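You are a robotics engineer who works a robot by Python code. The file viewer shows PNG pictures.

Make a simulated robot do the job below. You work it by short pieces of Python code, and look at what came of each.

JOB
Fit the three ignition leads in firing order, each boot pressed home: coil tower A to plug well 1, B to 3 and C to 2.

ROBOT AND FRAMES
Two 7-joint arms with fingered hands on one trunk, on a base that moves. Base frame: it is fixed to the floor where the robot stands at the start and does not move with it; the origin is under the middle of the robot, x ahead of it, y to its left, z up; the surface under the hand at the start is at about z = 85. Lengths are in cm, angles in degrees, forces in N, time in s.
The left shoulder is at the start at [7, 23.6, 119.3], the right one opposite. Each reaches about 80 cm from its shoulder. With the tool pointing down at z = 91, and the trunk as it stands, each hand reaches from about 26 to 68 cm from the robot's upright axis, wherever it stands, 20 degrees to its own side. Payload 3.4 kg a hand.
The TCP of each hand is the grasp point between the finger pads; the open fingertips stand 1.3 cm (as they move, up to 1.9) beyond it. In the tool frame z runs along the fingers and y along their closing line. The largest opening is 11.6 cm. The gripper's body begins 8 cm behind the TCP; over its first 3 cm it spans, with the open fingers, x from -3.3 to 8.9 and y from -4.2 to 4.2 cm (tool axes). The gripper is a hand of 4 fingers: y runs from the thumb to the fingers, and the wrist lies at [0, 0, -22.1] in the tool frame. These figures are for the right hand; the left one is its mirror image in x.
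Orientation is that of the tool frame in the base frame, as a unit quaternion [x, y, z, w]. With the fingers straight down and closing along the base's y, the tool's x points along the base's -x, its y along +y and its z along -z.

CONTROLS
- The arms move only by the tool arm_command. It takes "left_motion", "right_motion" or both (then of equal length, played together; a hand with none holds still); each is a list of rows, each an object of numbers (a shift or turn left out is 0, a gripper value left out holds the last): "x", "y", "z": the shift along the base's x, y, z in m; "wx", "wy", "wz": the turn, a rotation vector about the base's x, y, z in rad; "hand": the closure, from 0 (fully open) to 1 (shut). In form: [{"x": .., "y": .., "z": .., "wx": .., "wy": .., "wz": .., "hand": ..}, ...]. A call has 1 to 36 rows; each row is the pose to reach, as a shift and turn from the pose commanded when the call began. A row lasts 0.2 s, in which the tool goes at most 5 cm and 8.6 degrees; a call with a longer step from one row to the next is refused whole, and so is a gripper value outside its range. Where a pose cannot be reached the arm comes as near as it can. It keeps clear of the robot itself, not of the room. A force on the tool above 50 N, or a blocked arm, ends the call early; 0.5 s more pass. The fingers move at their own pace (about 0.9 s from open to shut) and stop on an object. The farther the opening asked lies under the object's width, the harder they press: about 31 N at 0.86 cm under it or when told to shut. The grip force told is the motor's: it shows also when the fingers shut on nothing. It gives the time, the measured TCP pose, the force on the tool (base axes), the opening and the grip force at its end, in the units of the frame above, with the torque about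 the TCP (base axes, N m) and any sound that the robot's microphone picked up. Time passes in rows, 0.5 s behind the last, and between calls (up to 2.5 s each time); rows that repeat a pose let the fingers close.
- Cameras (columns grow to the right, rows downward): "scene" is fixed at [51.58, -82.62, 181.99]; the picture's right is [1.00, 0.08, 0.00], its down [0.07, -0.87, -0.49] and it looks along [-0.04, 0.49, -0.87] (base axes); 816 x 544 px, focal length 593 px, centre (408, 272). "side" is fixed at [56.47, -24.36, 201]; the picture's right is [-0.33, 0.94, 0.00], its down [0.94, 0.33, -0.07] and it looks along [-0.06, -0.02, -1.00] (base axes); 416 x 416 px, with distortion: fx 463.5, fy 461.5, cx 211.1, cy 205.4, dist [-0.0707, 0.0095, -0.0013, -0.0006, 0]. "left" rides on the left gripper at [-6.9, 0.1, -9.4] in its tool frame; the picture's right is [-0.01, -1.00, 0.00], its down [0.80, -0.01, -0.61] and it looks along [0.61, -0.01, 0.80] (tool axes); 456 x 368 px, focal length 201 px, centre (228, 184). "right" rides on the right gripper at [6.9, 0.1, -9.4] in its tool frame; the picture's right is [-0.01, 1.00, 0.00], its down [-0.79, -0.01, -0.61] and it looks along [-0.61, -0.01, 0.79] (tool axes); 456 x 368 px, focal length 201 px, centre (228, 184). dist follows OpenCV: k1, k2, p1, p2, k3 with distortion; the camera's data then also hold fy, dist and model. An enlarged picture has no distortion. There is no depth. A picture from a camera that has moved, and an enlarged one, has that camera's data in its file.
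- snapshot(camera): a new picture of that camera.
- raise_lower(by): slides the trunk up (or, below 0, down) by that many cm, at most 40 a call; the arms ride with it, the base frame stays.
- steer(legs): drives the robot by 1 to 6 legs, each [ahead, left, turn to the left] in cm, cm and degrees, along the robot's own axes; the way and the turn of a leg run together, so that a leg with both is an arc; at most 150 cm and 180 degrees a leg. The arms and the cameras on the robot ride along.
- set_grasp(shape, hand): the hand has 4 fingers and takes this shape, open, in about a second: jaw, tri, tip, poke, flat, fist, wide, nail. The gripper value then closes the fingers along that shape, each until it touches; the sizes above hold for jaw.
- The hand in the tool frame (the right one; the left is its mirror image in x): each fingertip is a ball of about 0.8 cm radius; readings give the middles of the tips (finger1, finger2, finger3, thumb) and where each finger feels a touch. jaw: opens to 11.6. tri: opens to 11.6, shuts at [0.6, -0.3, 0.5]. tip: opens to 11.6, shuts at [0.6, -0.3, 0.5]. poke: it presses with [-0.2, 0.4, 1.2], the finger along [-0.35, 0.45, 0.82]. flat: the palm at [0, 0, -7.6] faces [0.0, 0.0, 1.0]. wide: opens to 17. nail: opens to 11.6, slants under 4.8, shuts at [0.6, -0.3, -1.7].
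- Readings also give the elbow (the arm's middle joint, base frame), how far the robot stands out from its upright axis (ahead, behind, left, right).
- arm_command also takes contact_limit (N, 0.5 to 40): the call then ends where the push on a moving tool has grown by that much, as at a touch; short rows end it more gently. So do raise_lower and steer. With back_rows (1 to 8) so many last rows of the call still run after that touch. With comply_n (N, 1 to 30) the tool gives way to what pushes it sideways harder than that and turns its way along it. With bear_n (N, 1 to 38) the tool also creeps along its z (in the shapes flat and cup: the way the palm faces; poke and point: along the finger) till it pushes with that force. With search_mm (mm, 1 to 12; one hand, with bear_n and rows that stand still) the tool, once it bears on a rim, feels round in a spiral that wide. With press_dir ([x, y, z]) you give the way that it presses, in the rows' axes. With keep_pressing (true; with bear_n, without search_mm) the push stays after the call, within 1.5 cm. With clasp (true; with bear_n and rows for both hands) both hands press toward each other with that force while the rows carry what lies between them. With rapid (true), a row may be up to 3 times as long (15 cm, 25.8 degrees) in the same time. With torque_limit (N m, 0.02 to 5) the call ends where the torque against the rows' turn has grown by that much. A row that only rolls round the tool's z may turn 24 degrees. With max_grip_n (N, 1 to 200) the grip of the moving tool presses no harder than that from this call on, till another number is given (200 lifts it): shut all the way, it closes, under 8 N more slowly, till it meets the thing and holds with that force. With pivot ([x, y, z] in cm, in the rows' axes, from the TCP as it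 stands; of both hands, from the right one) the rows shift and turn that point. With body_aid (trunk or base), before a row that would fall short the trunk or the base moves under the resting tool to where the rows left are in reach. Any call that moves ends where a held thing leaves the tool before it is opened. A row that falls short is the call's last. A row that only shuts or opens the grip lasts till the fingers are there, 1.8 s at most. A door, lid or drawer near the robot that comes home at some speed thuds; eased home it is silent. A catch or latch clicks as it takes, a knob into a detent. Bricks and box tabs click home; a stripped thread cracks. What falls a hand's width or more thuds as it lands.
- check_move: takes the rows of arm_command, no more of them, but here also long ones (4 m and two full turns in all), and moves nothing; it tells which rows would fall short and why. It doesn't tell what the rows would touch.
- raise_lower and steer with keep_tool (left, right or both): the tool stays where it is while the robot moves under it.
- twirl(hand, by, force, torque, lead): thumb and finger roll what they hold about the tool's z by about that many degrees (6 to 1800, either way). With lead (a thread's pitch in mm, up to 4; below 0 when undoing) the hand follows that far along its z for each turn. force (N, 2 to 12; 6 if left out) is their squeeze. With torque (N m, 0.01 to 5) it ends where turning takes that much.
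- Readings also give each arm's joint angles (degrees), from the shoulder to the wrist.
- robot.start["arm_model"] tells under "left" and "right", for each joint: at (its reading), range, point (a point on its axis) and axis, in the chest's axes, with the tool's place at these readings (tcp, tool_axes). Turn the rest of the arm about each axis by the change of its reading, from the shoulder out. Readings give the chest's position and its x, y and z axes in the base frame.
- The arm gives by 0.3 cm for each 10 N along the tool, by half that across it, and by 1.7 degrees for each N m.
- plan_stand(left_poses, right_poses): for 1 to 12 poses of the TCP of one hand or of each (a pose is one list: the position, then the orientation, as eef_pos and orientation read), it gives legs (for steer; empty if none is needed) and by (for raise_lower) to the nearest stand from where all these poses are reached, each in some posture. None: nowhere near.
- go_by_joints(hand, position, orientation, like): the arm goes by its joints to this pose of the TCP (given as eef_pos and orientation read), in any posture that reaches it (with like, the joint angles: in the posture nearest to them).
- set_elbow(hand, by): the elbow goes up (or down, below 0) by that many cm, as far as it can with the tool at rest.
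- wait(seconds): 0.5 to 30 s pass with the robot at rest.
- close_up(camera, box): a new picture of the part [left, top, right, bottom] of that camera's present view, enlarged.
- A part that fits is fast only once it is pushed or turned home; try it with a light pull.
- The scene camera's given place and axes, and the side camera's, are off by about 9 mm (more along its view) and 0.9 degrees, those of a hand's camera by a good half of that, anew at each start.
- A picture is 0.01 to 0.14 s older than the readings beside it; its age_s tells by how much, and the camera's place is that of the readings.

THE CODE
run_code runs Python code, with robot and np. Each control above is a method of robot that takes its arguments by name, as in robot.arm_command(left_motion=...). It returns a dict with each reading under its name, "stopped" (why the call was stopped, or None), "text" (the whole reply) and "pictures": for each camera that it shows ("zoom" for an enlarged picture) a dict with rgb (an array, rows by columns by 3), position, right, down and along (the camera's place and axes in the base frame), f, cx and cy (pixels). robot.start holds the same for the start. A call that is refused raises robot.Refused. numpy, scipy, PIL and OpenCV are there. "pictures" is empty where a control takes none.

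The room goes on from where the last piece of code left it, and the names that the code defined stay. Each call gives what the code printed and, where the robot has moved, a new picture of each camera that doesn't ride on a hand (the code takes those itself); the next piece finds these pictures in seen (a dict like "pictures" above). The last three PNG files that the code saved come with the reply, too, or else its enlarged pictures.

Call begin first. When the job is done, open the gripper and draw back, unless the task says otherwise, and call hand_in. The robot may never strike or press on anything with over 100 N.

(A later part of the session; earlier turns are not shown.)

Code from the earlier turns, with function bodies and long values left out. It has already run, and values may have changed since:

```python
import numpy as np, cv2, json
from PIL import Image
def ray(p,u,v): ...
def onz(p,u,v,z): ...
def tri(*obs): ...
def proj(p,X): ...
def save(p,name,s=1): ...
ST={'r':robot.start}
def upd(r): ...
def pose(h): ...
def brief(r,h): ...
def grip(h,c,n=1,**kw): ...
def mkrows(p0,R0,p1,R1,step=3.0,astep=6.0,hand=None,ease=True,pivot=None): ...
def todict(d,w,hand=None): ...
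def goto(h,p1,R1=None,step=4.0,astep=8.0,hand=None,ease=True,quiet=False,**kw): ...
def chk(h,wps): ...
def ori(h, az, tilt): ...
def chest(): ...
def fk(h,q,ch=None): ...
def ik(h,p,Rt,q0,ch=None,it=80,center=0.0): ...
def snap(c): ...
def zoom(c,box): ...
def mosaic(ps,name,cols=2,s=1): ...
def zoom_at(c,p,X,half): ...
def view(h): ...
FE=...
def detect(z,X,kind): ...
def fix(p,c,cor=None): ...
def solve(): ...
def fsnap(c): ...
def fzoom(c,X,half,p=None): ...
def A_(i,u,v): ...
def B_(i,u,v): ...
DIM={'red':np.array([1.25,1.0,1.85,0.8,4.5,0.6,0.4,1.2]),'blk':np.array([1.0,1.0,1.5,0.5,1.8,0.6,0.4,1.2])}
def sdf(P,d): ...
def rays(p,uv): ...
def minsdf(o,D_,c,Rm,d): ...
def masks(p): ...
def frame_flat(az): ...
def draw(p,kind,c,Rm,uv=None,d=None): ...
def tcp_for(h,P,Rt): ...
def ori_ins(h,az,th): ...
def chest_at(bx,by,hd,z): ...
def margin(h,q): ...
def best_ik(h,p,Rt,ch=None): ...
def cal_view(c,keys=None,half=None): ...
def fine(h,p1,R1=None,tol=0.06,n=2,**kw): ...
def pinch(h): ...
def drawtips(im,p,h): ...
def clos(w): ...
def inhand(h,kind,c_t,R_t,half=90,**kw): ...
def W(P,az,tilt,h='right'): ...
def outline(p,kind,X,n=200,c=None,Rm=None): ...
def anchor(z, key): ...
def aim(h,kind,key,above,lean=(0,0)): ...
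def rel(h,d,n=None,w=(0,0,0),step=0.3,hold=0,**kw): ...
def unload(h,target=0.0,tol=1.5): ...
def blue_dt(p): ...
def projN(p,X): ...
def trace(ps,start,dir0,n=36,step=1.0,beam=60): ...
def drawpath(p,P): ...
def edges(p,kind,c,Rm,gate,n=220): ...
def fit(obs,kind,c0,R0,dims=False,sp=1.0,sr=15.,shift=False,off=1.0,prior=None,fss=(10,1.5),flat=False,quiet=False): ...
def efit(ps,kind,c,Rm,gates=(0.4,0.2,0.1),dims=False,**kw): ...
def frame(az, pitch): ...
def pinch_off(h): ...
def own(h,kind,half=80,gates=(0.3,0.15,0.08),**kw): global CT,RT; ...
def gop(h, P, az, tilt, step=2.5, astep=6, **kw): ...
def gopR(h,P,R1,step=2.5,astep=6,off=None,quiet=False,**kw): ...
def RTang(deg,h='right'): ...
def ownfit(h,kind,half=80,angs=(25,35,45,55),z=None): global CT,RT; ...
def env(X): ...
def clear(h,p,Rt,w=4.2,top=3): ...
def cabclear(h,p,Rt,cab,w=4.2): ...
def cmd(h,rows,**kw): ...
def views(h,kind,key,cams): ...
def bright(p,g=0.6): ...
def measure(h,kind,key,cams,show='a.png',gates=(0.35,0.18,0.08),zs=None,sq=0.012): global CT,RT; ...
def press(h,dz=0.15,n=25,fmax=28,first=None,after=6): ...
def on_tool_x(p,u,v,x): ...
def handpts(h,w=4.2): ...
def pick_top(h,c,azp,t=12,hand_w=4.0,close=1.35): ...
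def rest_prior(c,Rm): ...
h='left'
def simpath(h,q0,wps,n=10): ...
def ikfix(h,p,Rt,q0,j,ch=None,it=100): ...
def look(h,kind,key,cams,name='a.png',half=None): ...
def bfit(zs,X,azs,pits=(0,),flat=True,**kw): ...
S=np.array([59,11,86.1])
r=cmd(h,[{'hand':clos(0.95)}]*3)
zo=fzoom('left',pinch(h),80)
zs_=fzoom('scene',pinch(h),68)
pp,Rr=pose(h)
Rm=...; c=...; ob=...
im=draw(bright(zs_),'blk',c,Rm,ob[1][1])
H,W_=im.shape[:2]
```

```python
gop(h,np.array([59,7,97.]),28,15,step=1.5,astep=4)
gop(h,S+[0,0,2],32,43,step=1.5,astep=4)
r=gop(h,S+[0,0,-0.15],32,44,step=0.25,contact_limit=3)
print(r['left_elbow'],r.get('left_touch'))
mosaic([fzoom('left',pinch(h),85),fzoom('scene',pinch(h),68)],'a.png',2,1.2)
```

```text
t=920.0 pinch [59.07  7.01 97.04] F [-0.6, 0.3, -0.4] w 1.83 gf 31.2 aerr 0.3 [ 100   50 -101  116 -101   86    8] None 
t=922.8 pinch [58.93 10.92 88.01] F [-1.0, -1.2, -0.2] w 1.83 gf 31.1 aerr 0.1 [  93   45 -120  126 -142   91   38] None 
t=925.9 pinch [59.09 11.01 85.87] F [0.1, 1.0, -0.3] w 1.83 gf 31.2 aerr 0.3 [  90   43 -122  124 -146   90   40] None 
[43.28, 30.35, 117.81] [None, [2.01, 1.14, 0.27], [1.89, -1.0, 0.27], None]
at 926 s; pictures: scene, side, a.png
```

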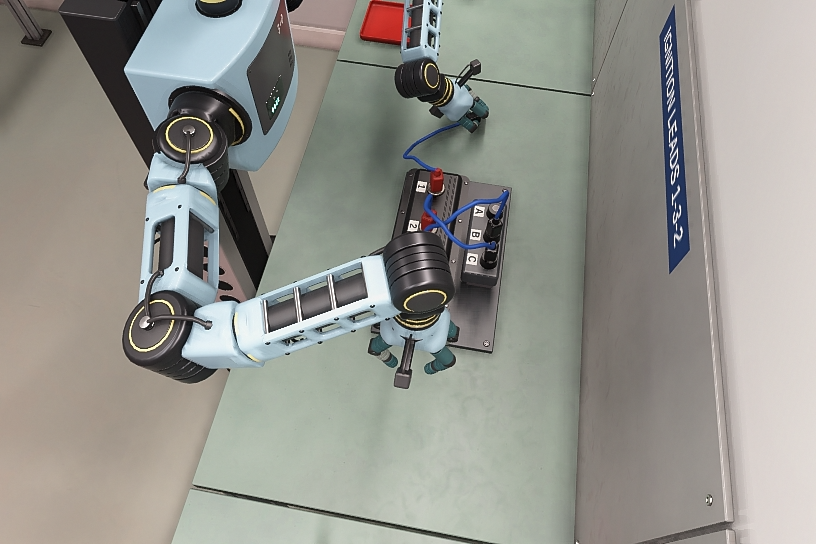

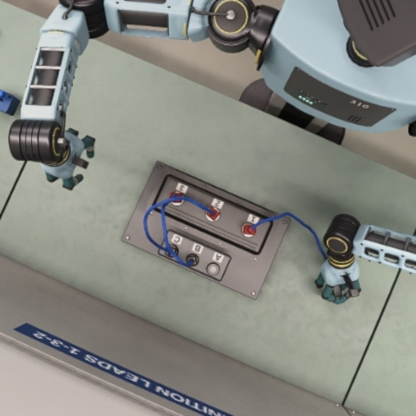

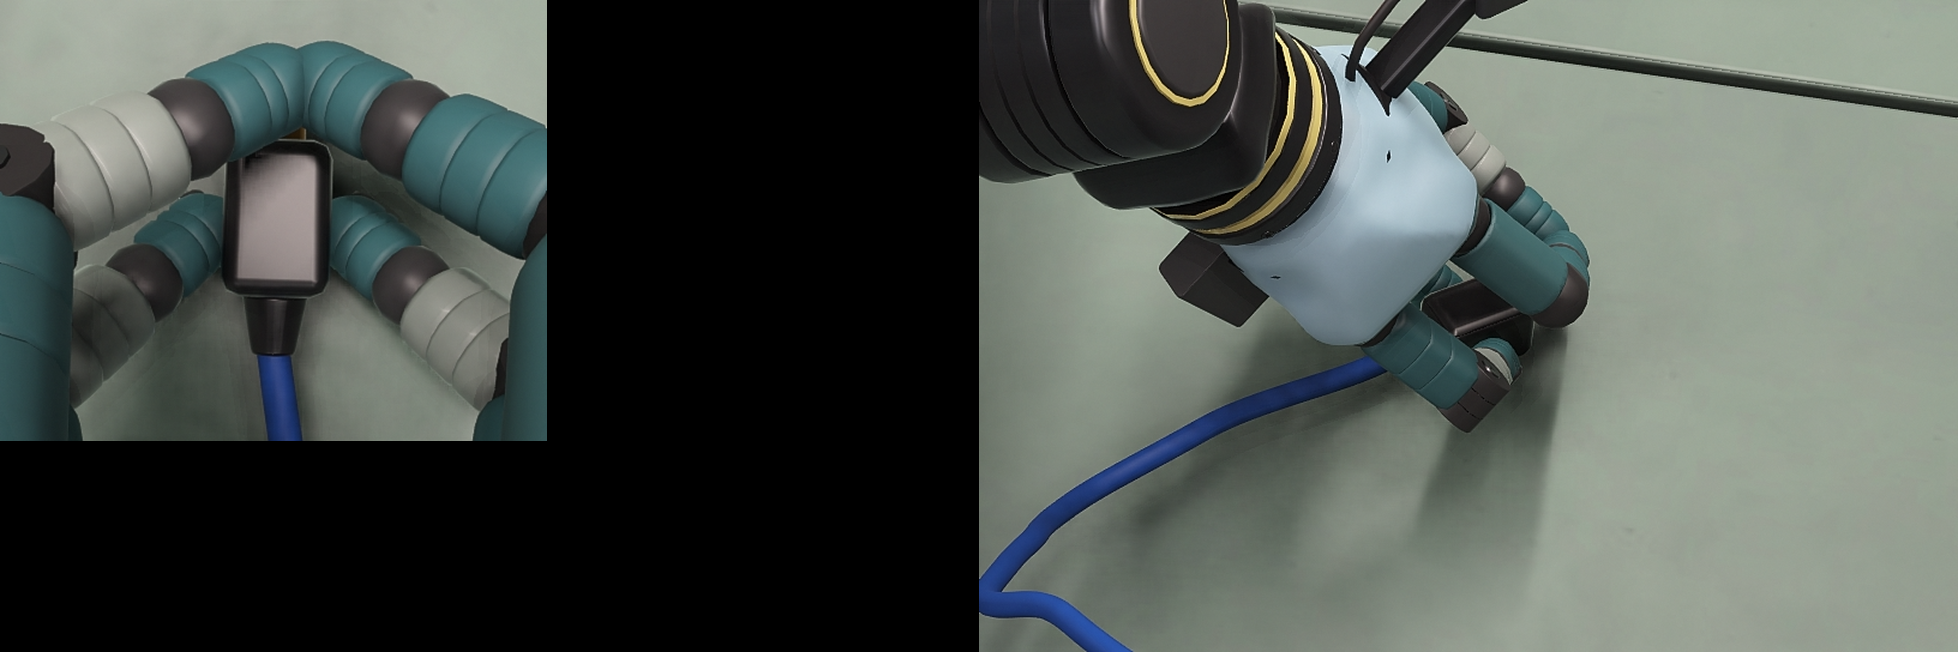

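```python
for i in range(6):
    r=cmd(h,[todict([0,0,-0.1*s],[0,0,0]) for s in (.5,1,1,1,1)],force_ok=True)
    print(pinch(h),r['left_mean force'],r.get('left_touch'))
    if r['left_mean force'][2]>1.5:break
S2=pinch(h).copy()
grip(h,clos(0.95),n=3,max_grip_n=7);print(ST['r']['left_finger_force'],ST['r']['left_width'],ST['r'].get('left_touch'),ST['r']['left_mean force'])
mosaic([fzoom('left',pinch(h),85),fzoom('scene',pinch(h),68)],'a.png',2,1.2)
```

```text
[59.08 11.04 85.84] [0.49, -0.07, 0.14] [None, [1.91, 1.15, 0.33], [1.82, -0.94, 0.26], None]
[59.08 11.04 85.84] [0.73, 0.43, 3.7] [None, [1.87, 1.14, 0.39], [1.92, -1.09, 0.31], None]
8.2 1.95 [None, [1.97, 1.28, 0.48], [1.94, -1.12, 0.51], None] [0.7, 0.46, 3.96]
at 932 s; pictures: scene, side, a.png
```

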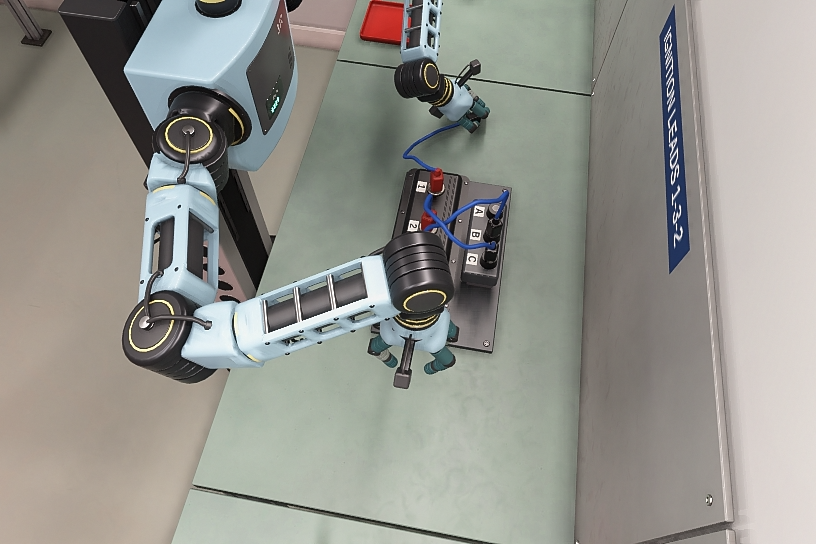

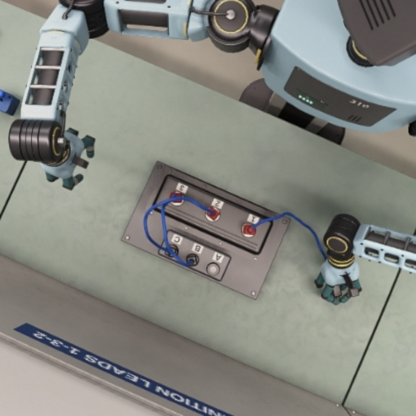

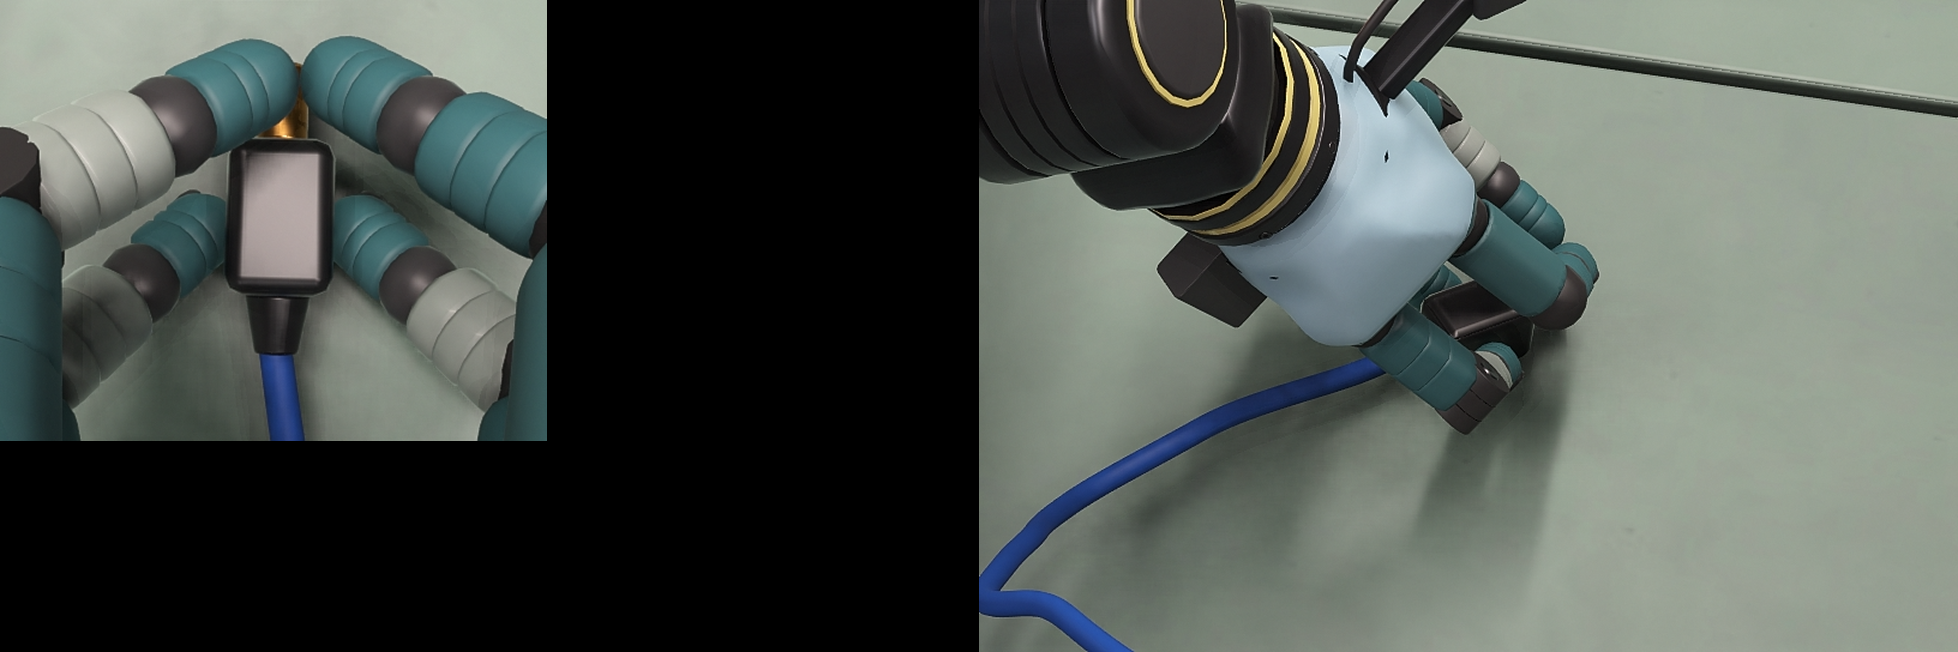

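```python
S2[2]=85.86
for t in (50,56,62):
    r=gop(h,S2,32,t,astep=2,force_ok=True)
    print('    ',r.get('left_touch'),r['left_elbow'])
    f=np.array(r['left_force'])
    if np.linalg.norm(f)>12:break
im=ownfit(h,'blk',angs=(28,40))
mosaic([im,fzoom('scene',pinch(h),68)],'a.png',2,1.2)
```

```text
t=935.5 pinch [58.97 11.04 85.87] F [-0.9, -0.6, 4.7] w 1.99 gf 7.0 aerr 0.4 [  89   41 -124  124 -151   95   44] None 
     [None, [2.02, 1.26, 0.6], [1.92, -1.12, 0.32], None] [44.13, 29.24, 117.31]
t=936.8 pinch [59.03 10.97 85.85] F [-1.8, -0.2, 3.2] w 1.99 gf 6.5 aerr 0.2 [  87   37 -126  123 -156  101   47] None 
     [None, [1.92, 1.11, 0.33], [1.86, -1.07, 0.41], None] [44.94, 27.94, 116.11]
t=938.3 pinch [59.   11.1  85.76] F [0.3, -0.5, 3.3] w 1.99 gf 7.0 aerr 0.5 [  84   33 -129  121 -161  106   50] None 
     [None, [1.94, 1.1, 0.31], [1.89, -1.08, 0.27], None] [45.52, 26.16, 115.32]
  fit: med |e| 0.022 cm, inliers 1.00 
28 score 270 CT [ 1.94 -0.08  0.74] angle 42.6
  fit: med |e| 0.022 cm, inliers 0.98 
40 score 270 CT [ 1.91 -0.08  0.73] angle 44.7
at 941 s; pictures: scene, side, a.png
```

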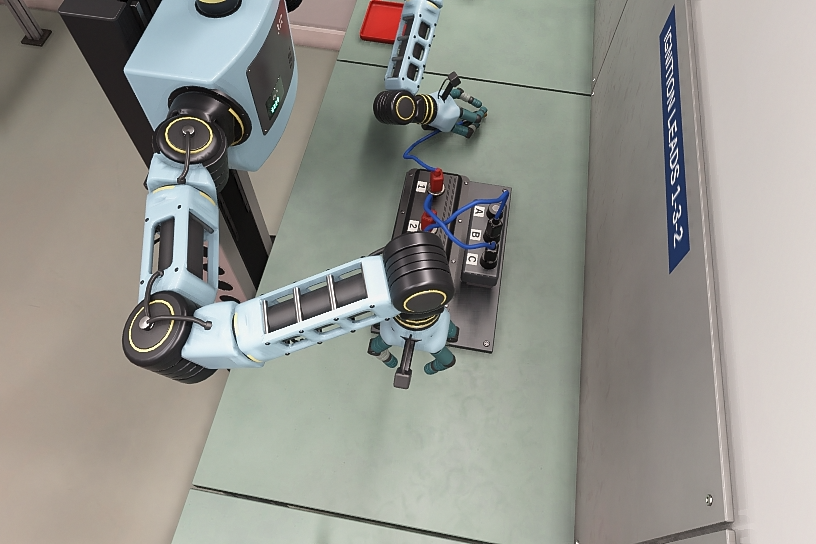

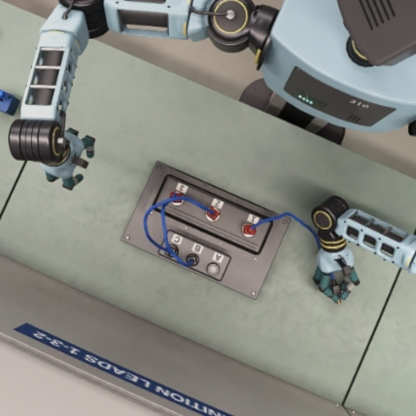

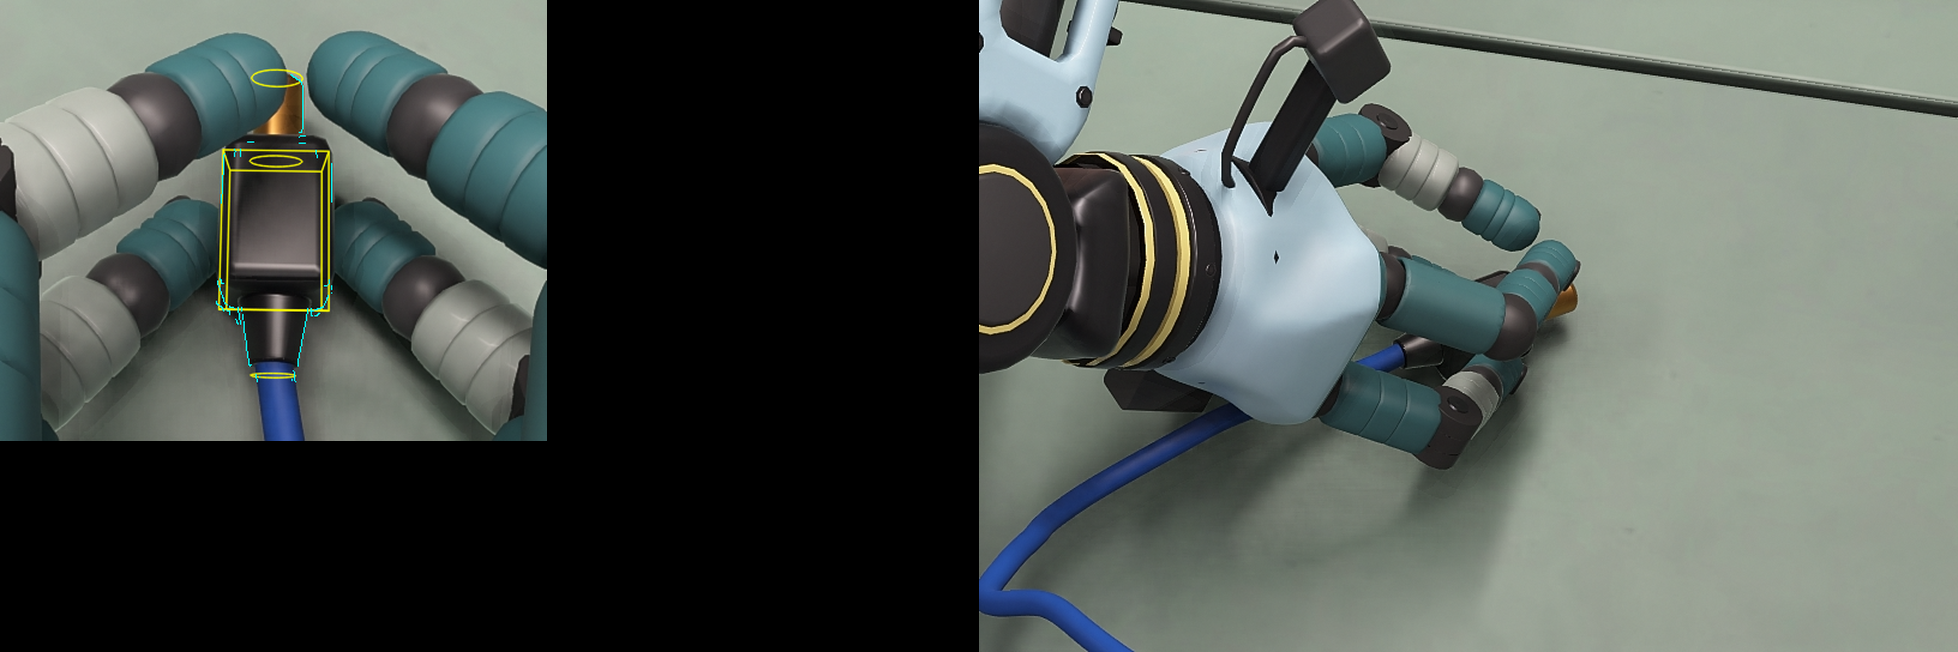

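```python
grip(h,clos(0.95),n=4,max_grip_n=200);print(ST['r']['left_finger_force'],ST['r']['left_width'],ST['r'].get('left_touch'))
gop(h,S+[0,0,2.5],32,60,step=0.6,force_ok=True)
gop(h,S+[0,-1,7],32,45,step=1.2,astep=4)
gop(h,np.array([59,5,99.]),30,10,step=1.5,astep=4)
gop(h,np.array([59,0,102.5]),30,-28,step=1.5,astep=4)
zo=fzoom('left',pinch(h),80);zs_=fzoom('scene',pinch(h),68)
pp,Rr=pose(h);best=None
for a in (24,30,36):
  for ct in ([1.75,0,0.45],[1.6,0,0.3]):
    c0=pp+Rr.apply(ct);R0=Rr.as_matrix()@RTang(a,h)
    pr=lambda c,Rm:np.array([(Rm[:,0]@Rr.apply([1,0,0]))/0.01,(Rm[:,0]@Rr.apply([0,0,1]))/0.01])
    c,Rm,d,ob=efit([zo,zs_],'blk',c0,R0,gates=(0.25,0.15,0.08),sp=0.15,sr=10,prior=pr,shift=True)
    sc=len(edges(zo,'blk',c,Rm,0.04,n=100000))
    rt=Rr.inv().as_matrix()@Rm;print(a,Rr.inv().apply(c-pp),np.degrees(np.arccos(rt[2,2])),sc)
    if best is None or sc>best[0]:best=(sc,c,Rm,ob)
_,c,Rm,ob=best;CT=Rr.inv().apply(c-pp);RT=Rr.inv().as_matrix()@Rm
def crop2(im,f=2):
    im=np.asarray(im).astype(np.uint8);H,W_=im.shape[:2];a=(1-1/f)/2
    return np.array(Image.fromarray(im[int(H*a):int(H*(1-a)),int(W_*a):int(W_*(1-a))]).resize((W_,H),Image.LANCZOS))
mosaic([np.array(Image.fromarray(draw(zo,'blk',c,Rm,ob[0][1])).resize((674,544))),crop2(draw(bright(zs_),'blk',c,Rm,ob[1][1]))],'a.png',2,1.2)
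```

```text
30.8 1.91 [None, [1.89, 1.13, 0.33], [1.88, -1.09, 0.31], None]
t=945.6 pinch [59.2  10.94 88.67] F [-0.1, -0.5, 0.2] w 1.91 gf 31.5 aerr 0.3 [  89   37 -126  126 -157  106   47] None 
t=947.4 pinch [59.16  9.93 93.06] F [-0.3, -0.2, 0.1] w 1.91 gf 30.7 aerr 0.2 [  96   46 -114  130 -137   97   34] None 
t=950.7 pinch [58.74  5.23 99.06] F [1.6, -0.7, 0.1] w 1.91 gf 31.0 aerr 0.4 [100  46 -97 111 -94  89   8] None 
t=954.1 pinch [ 59.12  -0.07 102.53] F [1.0, 0.2, -0.8] w 1.91 gf 31.1 aerr 0.4 [ 92  33 -88  74 -62 100 -12] None 
  fit: med |e| 0.026 cm, inliers 1.00 [-0.   -0.    0.07 -0.01]
24 [1.11 0.01 0.03] 24.81363323780274 216
  fit: med |e| 0.023 cm, inliers 1.00 [-0.   -0.   -0.06  0.05]
24 [ 1.36 -0.03  0.14] 25.436326239440234 271
  fit: med |e| 0.024 cm, inliers 1.00 [-0.   -0.   -0.01 -0.01]
30 [ 1.4  -0.02  0.22] 30.533139868716763 260
  fit: med |e| 0.026 cm, inliers 0.99 [-0.   -0.   -0.04  0.07]
30 [ 1.27 -0.01  0.12] 28.86348316981804 255
  fit: med |e| 0.025 cm, inliers 1.00 [-0.   -0.   -0.03  0.04]
36 [ 1.26 -0.01  0.14] 32.09360954770871 272
  fit: med |e| 0.023 cm, inliers 1.00 [-0.   -0.   -0.09  0.1 ]
36 [ 1.37 -0.02  0.16] 35.46203614772693 272
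at 955 s; pictures: scene, side, a.png
```

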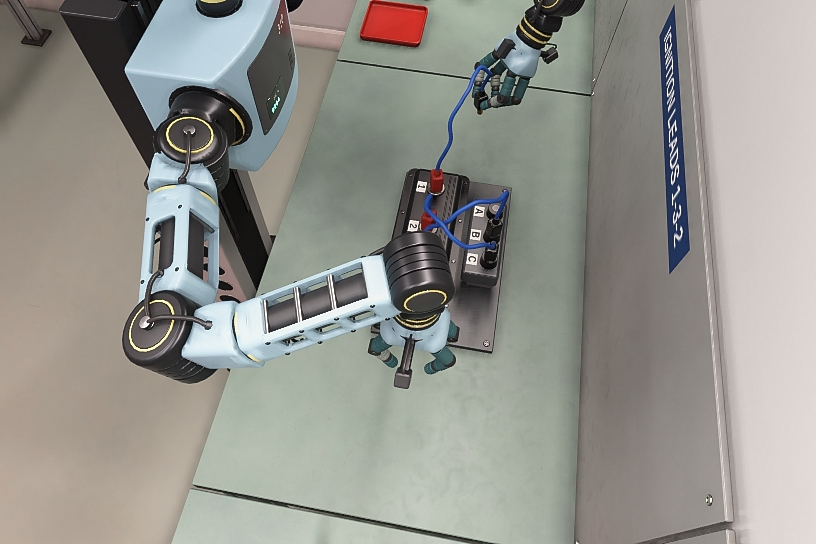

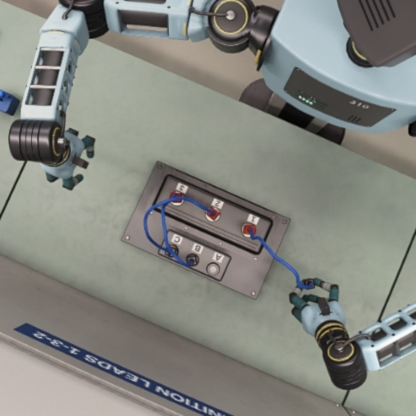

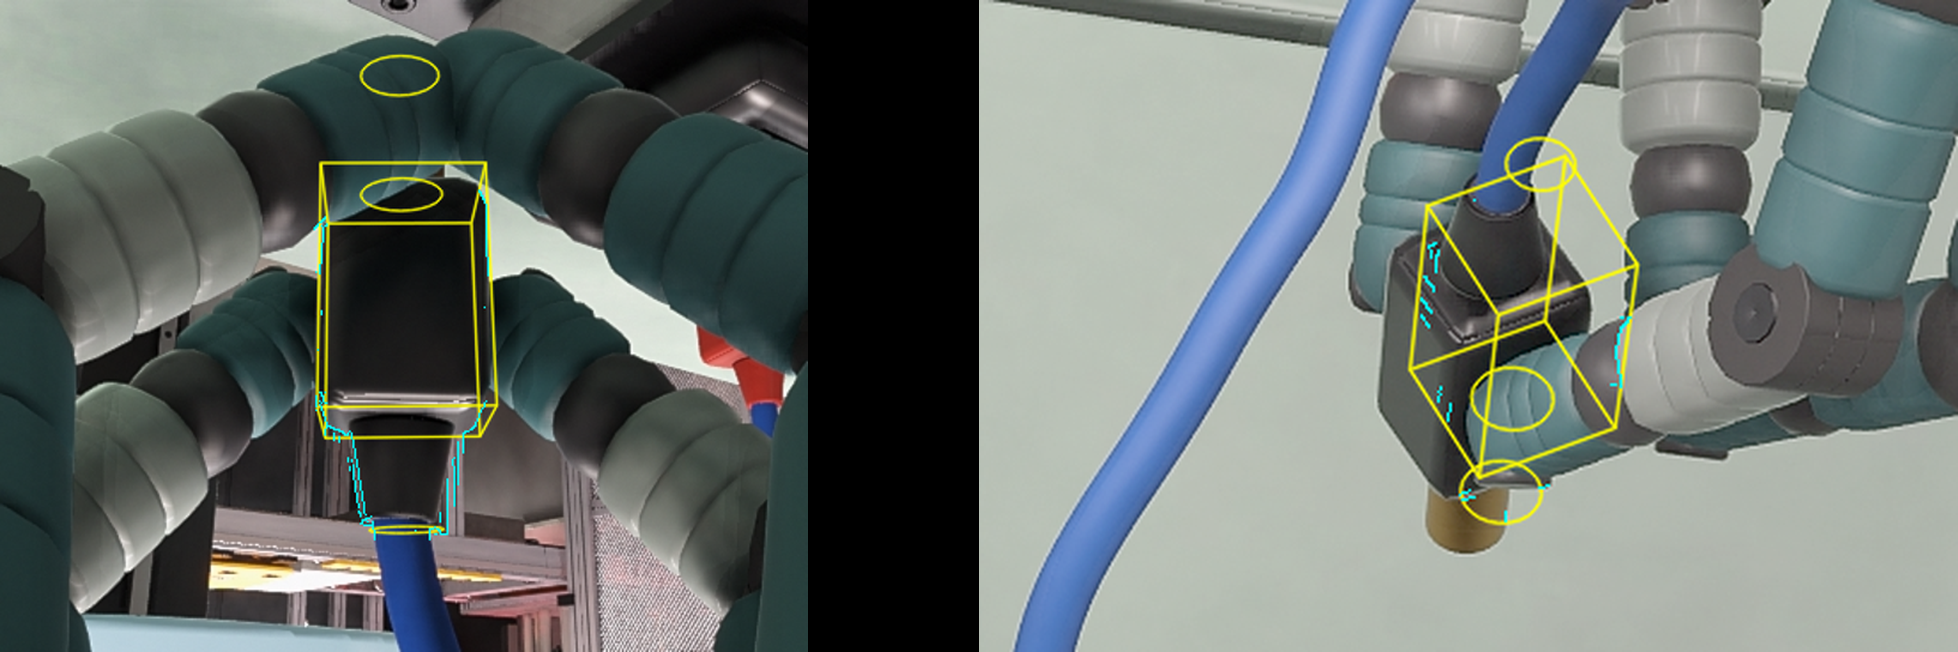

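```python
CT=np.array([1.85,0,0.6]);RT=RTang(30,h)
gop(h,np.array([62,-10,103.]),55,-30,step=1.2,astep=4,contact_limit=4)
gop(h,FE['A']+[0,0,5.8],75,-30,step=1.0,astep=4,contact_limit=4)
print(clear(h,*pose(h),1.9,4))
def tri3(h,key,halves={'left':60,'scene':68,'side':35},name='a.png',drawm=True,cr={'left':1,'scene':2.4,'side':2.4,'right':1}):
    pp,Rr=pose(h);c=pp+Rr.apply(CT);Rm=Rr.as_matrix()@RT;ims=[];out={}
    for cn,hf in halves.items():
        z=fzoom(cn,FE[key]+[0,0,2.2],hf);out[cn]=z
        im=np.array(bright(z)['rgb'] if isinstance(bright(z),dict) else bright(z)).astype(np.uint8)
        H,W_=im.shape[:2];f=cr[cn];sz=int(H/f);Q=proj(z,FE[key]+[0,0,2.2]);x0=int(np.clip(Q[0]-sz/2,0,W_-sz));y0=int(np.clip(Q[1]-sz/2,0,H-sz))
        s=650/sz;z2=dict(z);z2['rgb']=np.array(Image.fromarray(im[y0:y0+sz,x0:x0+sz]).resize((650,650),Image.LANCZOS))
        z2['f']=z['f']*s;z2['cx']=(z['cx']-x0+0.5)*s-0.5;z2['cy']=(z['cy']-y0+0.5)*s-0.5
        if 'fy' in z2:z2['fy']=z['fy']*s
        out[cn]=z2;im=z2['rgb'].copy()
        if drawm:
            th=np.linspace(0,2*np.pi,40)
            for rr in (0.65,):
                U=np.array([proj(z2,FE[key]+[rr*np.cos(t),rr*np.sin(t),0]) for t in th]);[cv2.circle(im,tuple(np.round(u).astype(int)),1,(255,0,255),-1) for u in U]
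            for s_,rr in ((3.3,0.54),(-2.7,0.45)):
                U=np.array([proj(z2,c+Rm[:,2]*s_+rr*(Rm[:,0]*np.cos(t)+Rm[:,1]*np.sin(t))) for t in th]);[cv2.circle(im,tuple(np.round(u).astype(int)),1,(255,255,0),-1) for u in U]
        ims.append(im)
    mosaic(ims,name,len(ims),1);return out
Z=tri3(h,'A');print(DIM)
```

```text
t=961.2 pinch [ 61.95 -10.09 102.84] F [0.1, -0.3, 0.1] w 1.91 gf 31.5 aerr 0.4 [ 91  26 -87  72 -61  85  15] None 
t=966.1 pinch [ 63.61 -20.02 102.08] F [0.0, -0.4, 0.0] w 1.91 gf 30.9 aerr 0.2 [ 92  14 -91  68 -65  70  39] None 
[(3.8, 'A', 'tip'), (3.9, 'bootB', 'tip'), (4.9, 'coil', 'tip'), (6.2, 'B', 'tip')]
{'red': array([1.25, 1.02, 1.91, 0.89, 4.52, 0.71, 0.45, 1.26]), 'blk': array([1.02, 1.  , 1.52, 0.54, 1.8 , 0.7 , 0.44, 1.27])}
at 967 s; pictures: scene, side, a.png
```

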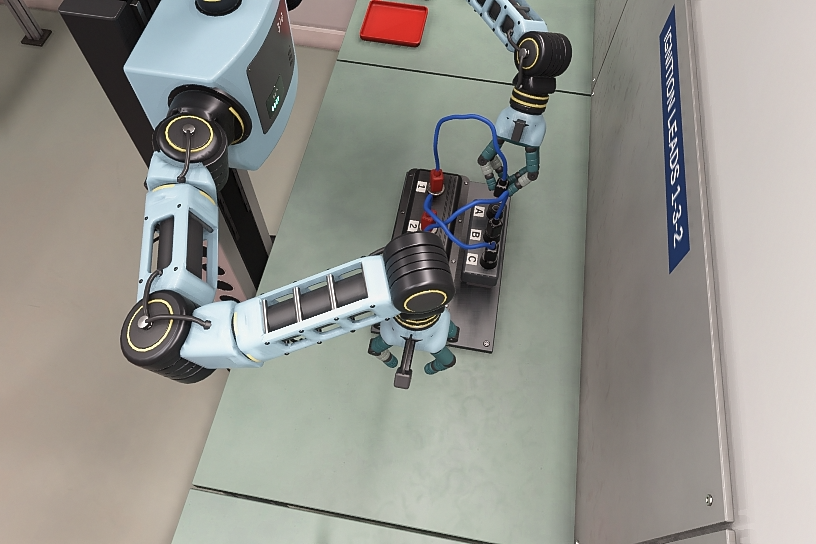

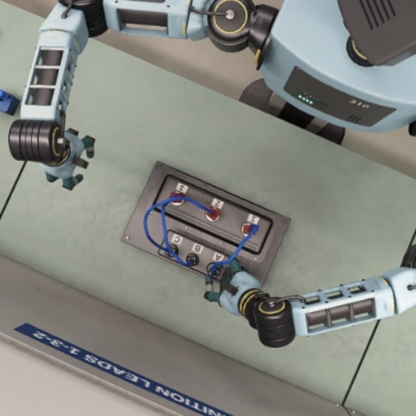

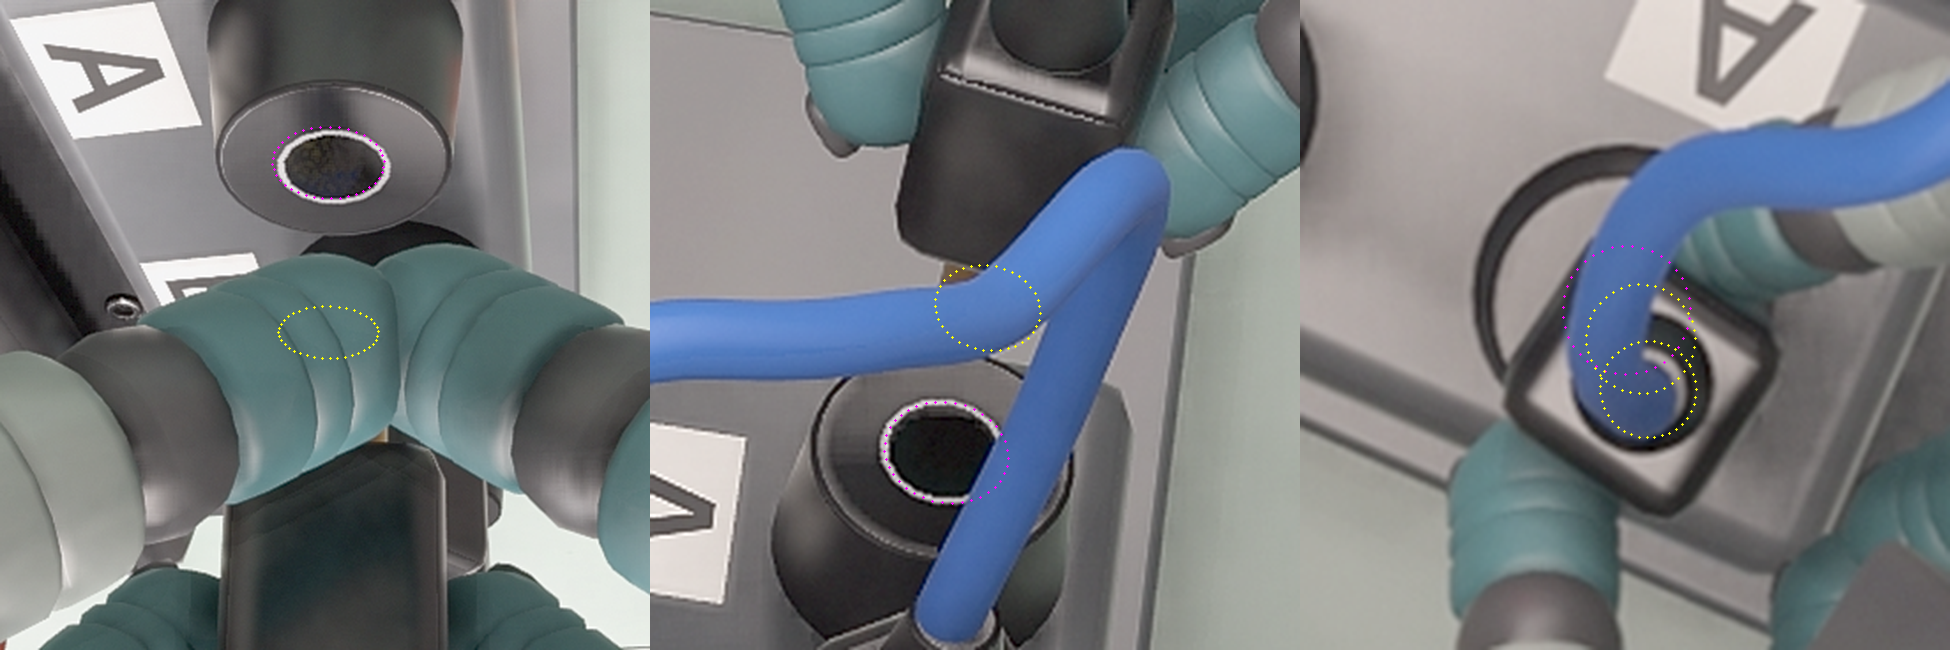

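```python
goto(h,*aim(h,'blk','A',0.65),step=0.5,astep=2,contact_limit=3)
pp,Rr=pose(h);print(pp+Rr.apply(CT+RT[:,2]*3.32)-FE['A'])
Z=tri3(h,'A')
```

```text
t=971.0 left pos [ 63.74 -18.39  99.82] q [-0.587, 0.767, -0.161, -0.206] F [-0.1, 0.2, -0.8] T [0.03, 0.02, 0.02] w 1.91 gf 31.4 stop: None
   err [-0.23 -0.05  0.03] 0.4 deg joints [90.4, 14.7, -91.5, 69.8, -66.6, 68.0, 39.2]
[-0.22 -0.07  0.69]
at 972 s; pictures: scene, side, a.png
```

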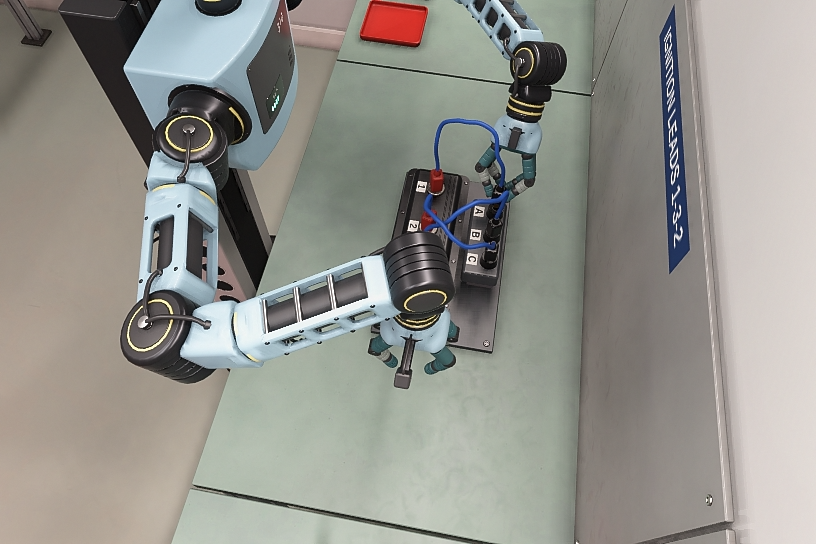

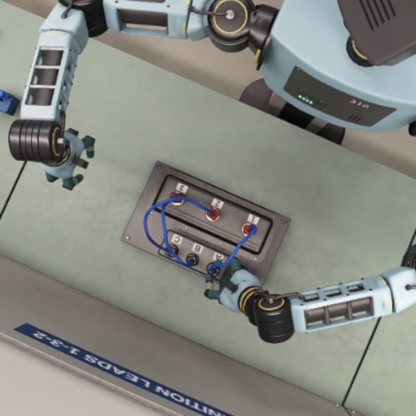

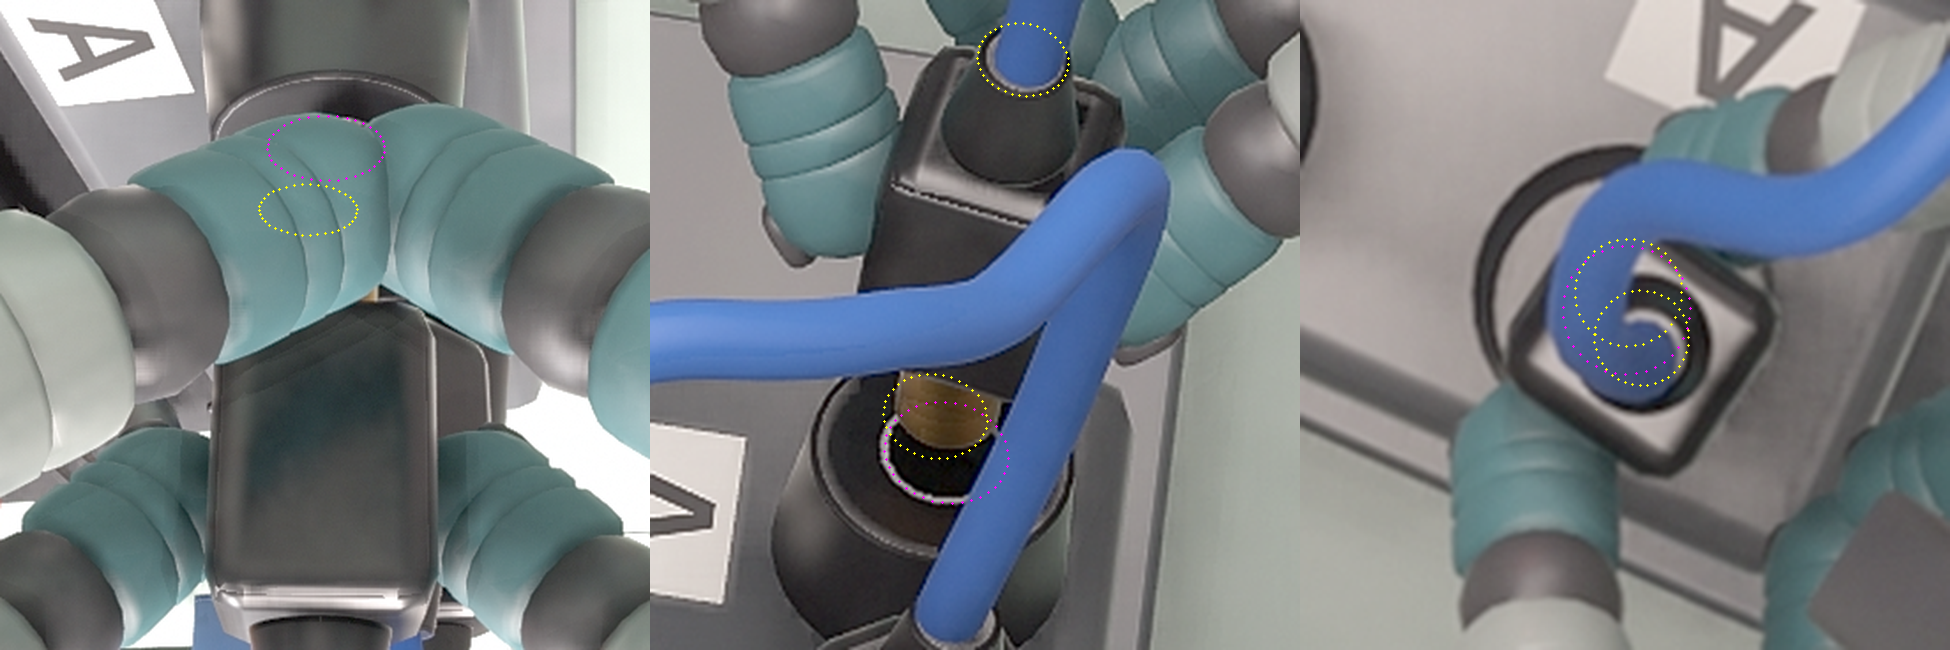

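```python
pp,Rr=pose(h)
tip=FE['A']+[-0.08,0.19,0.48]
RT=RTang(31.8,h);CT=Rr.inv().apply(tip-pp)-RT[:,2]*3.32;print(CT)
goto(h,*aim(h,'blk','A',0.4),step=0.2,astep=1,contact_limit=3)
pp,Rr=pose(h);print(pp+Rr.apply(CT+RT[:,2]*3.32)-FE['A'])
Z=tri3(h,'A',drawm=False)
```

```text
[ 1.59 -0.07  0.69]
t=974.7 left pos [ 64.01 -18.56  99.59] q [-0.586, 0.763, -0.165, -0.219] F [0.0, -0.4, -0.8] T [0.03, 0.0, 0.03] w 1.91 gf 31.4 stop: None
   err [ 0.15 -0.05 -0.11] 0.3 deg joints [89.5, 14.8, -90.8, 68.8, -65.6, 68.0, 38.0]
[ 0.14 -0.05  0.29]
at 975 s; pictures: scene, side, a.png
```

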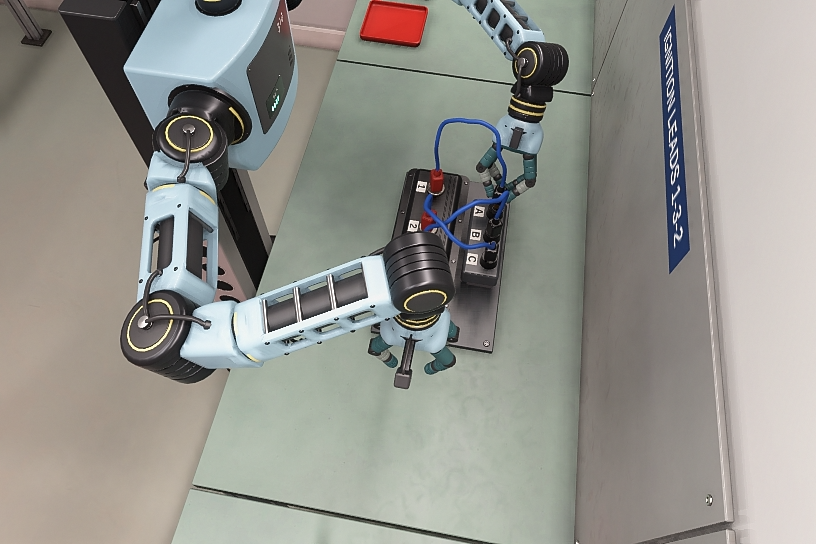

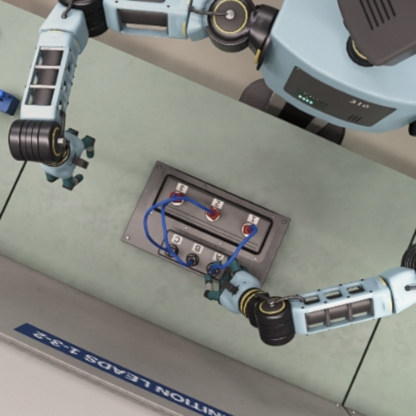

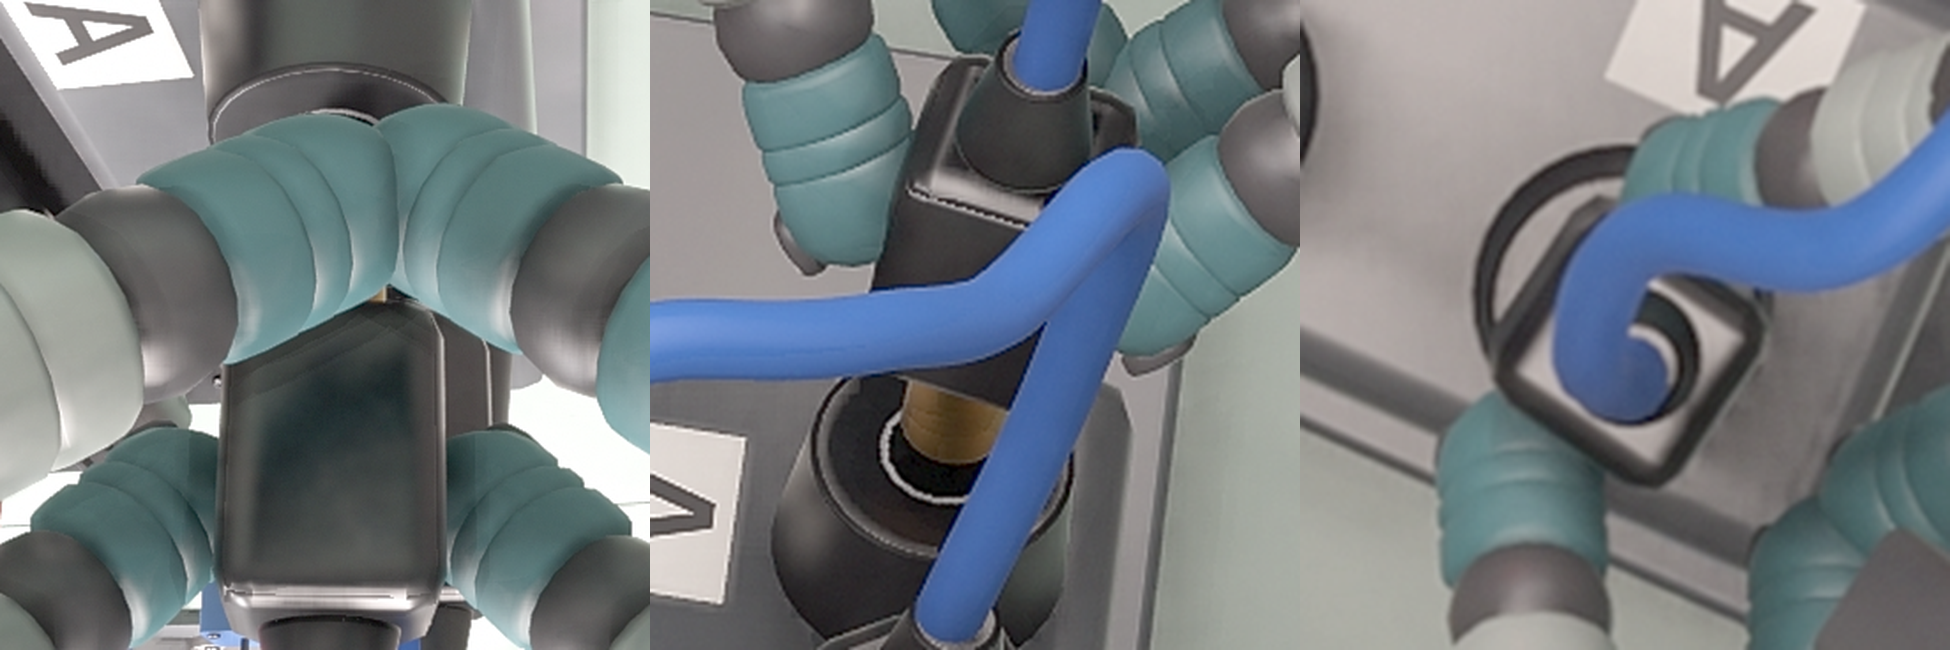

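```python
rel(h,[-0.02,0.02,-1.15],step=0.13,hold=3,contact_limit=4)
print(pinch(h),ST['r'].get('left_touch'))
Z=tri3(h,'A',drawm=False)
```

```text
t=980.0 left pos [ 63.97 -18.63  98.54] q [-0.586, 0.762, -0.166, -0.219] F [0.4, 0.9, 3.1] T [-0.01, 0.03, -0.01] w 1.91 gf 30.7 stop: None
      left_mean force: [0.04, 0.54, 2.65]
[ 63.55 -20.42  99.19] [None, [1.95, 1.14, 0.3], [1.88, -1.15, 0.3], None]
at 981 s; pictures: scene, side, a.png
```

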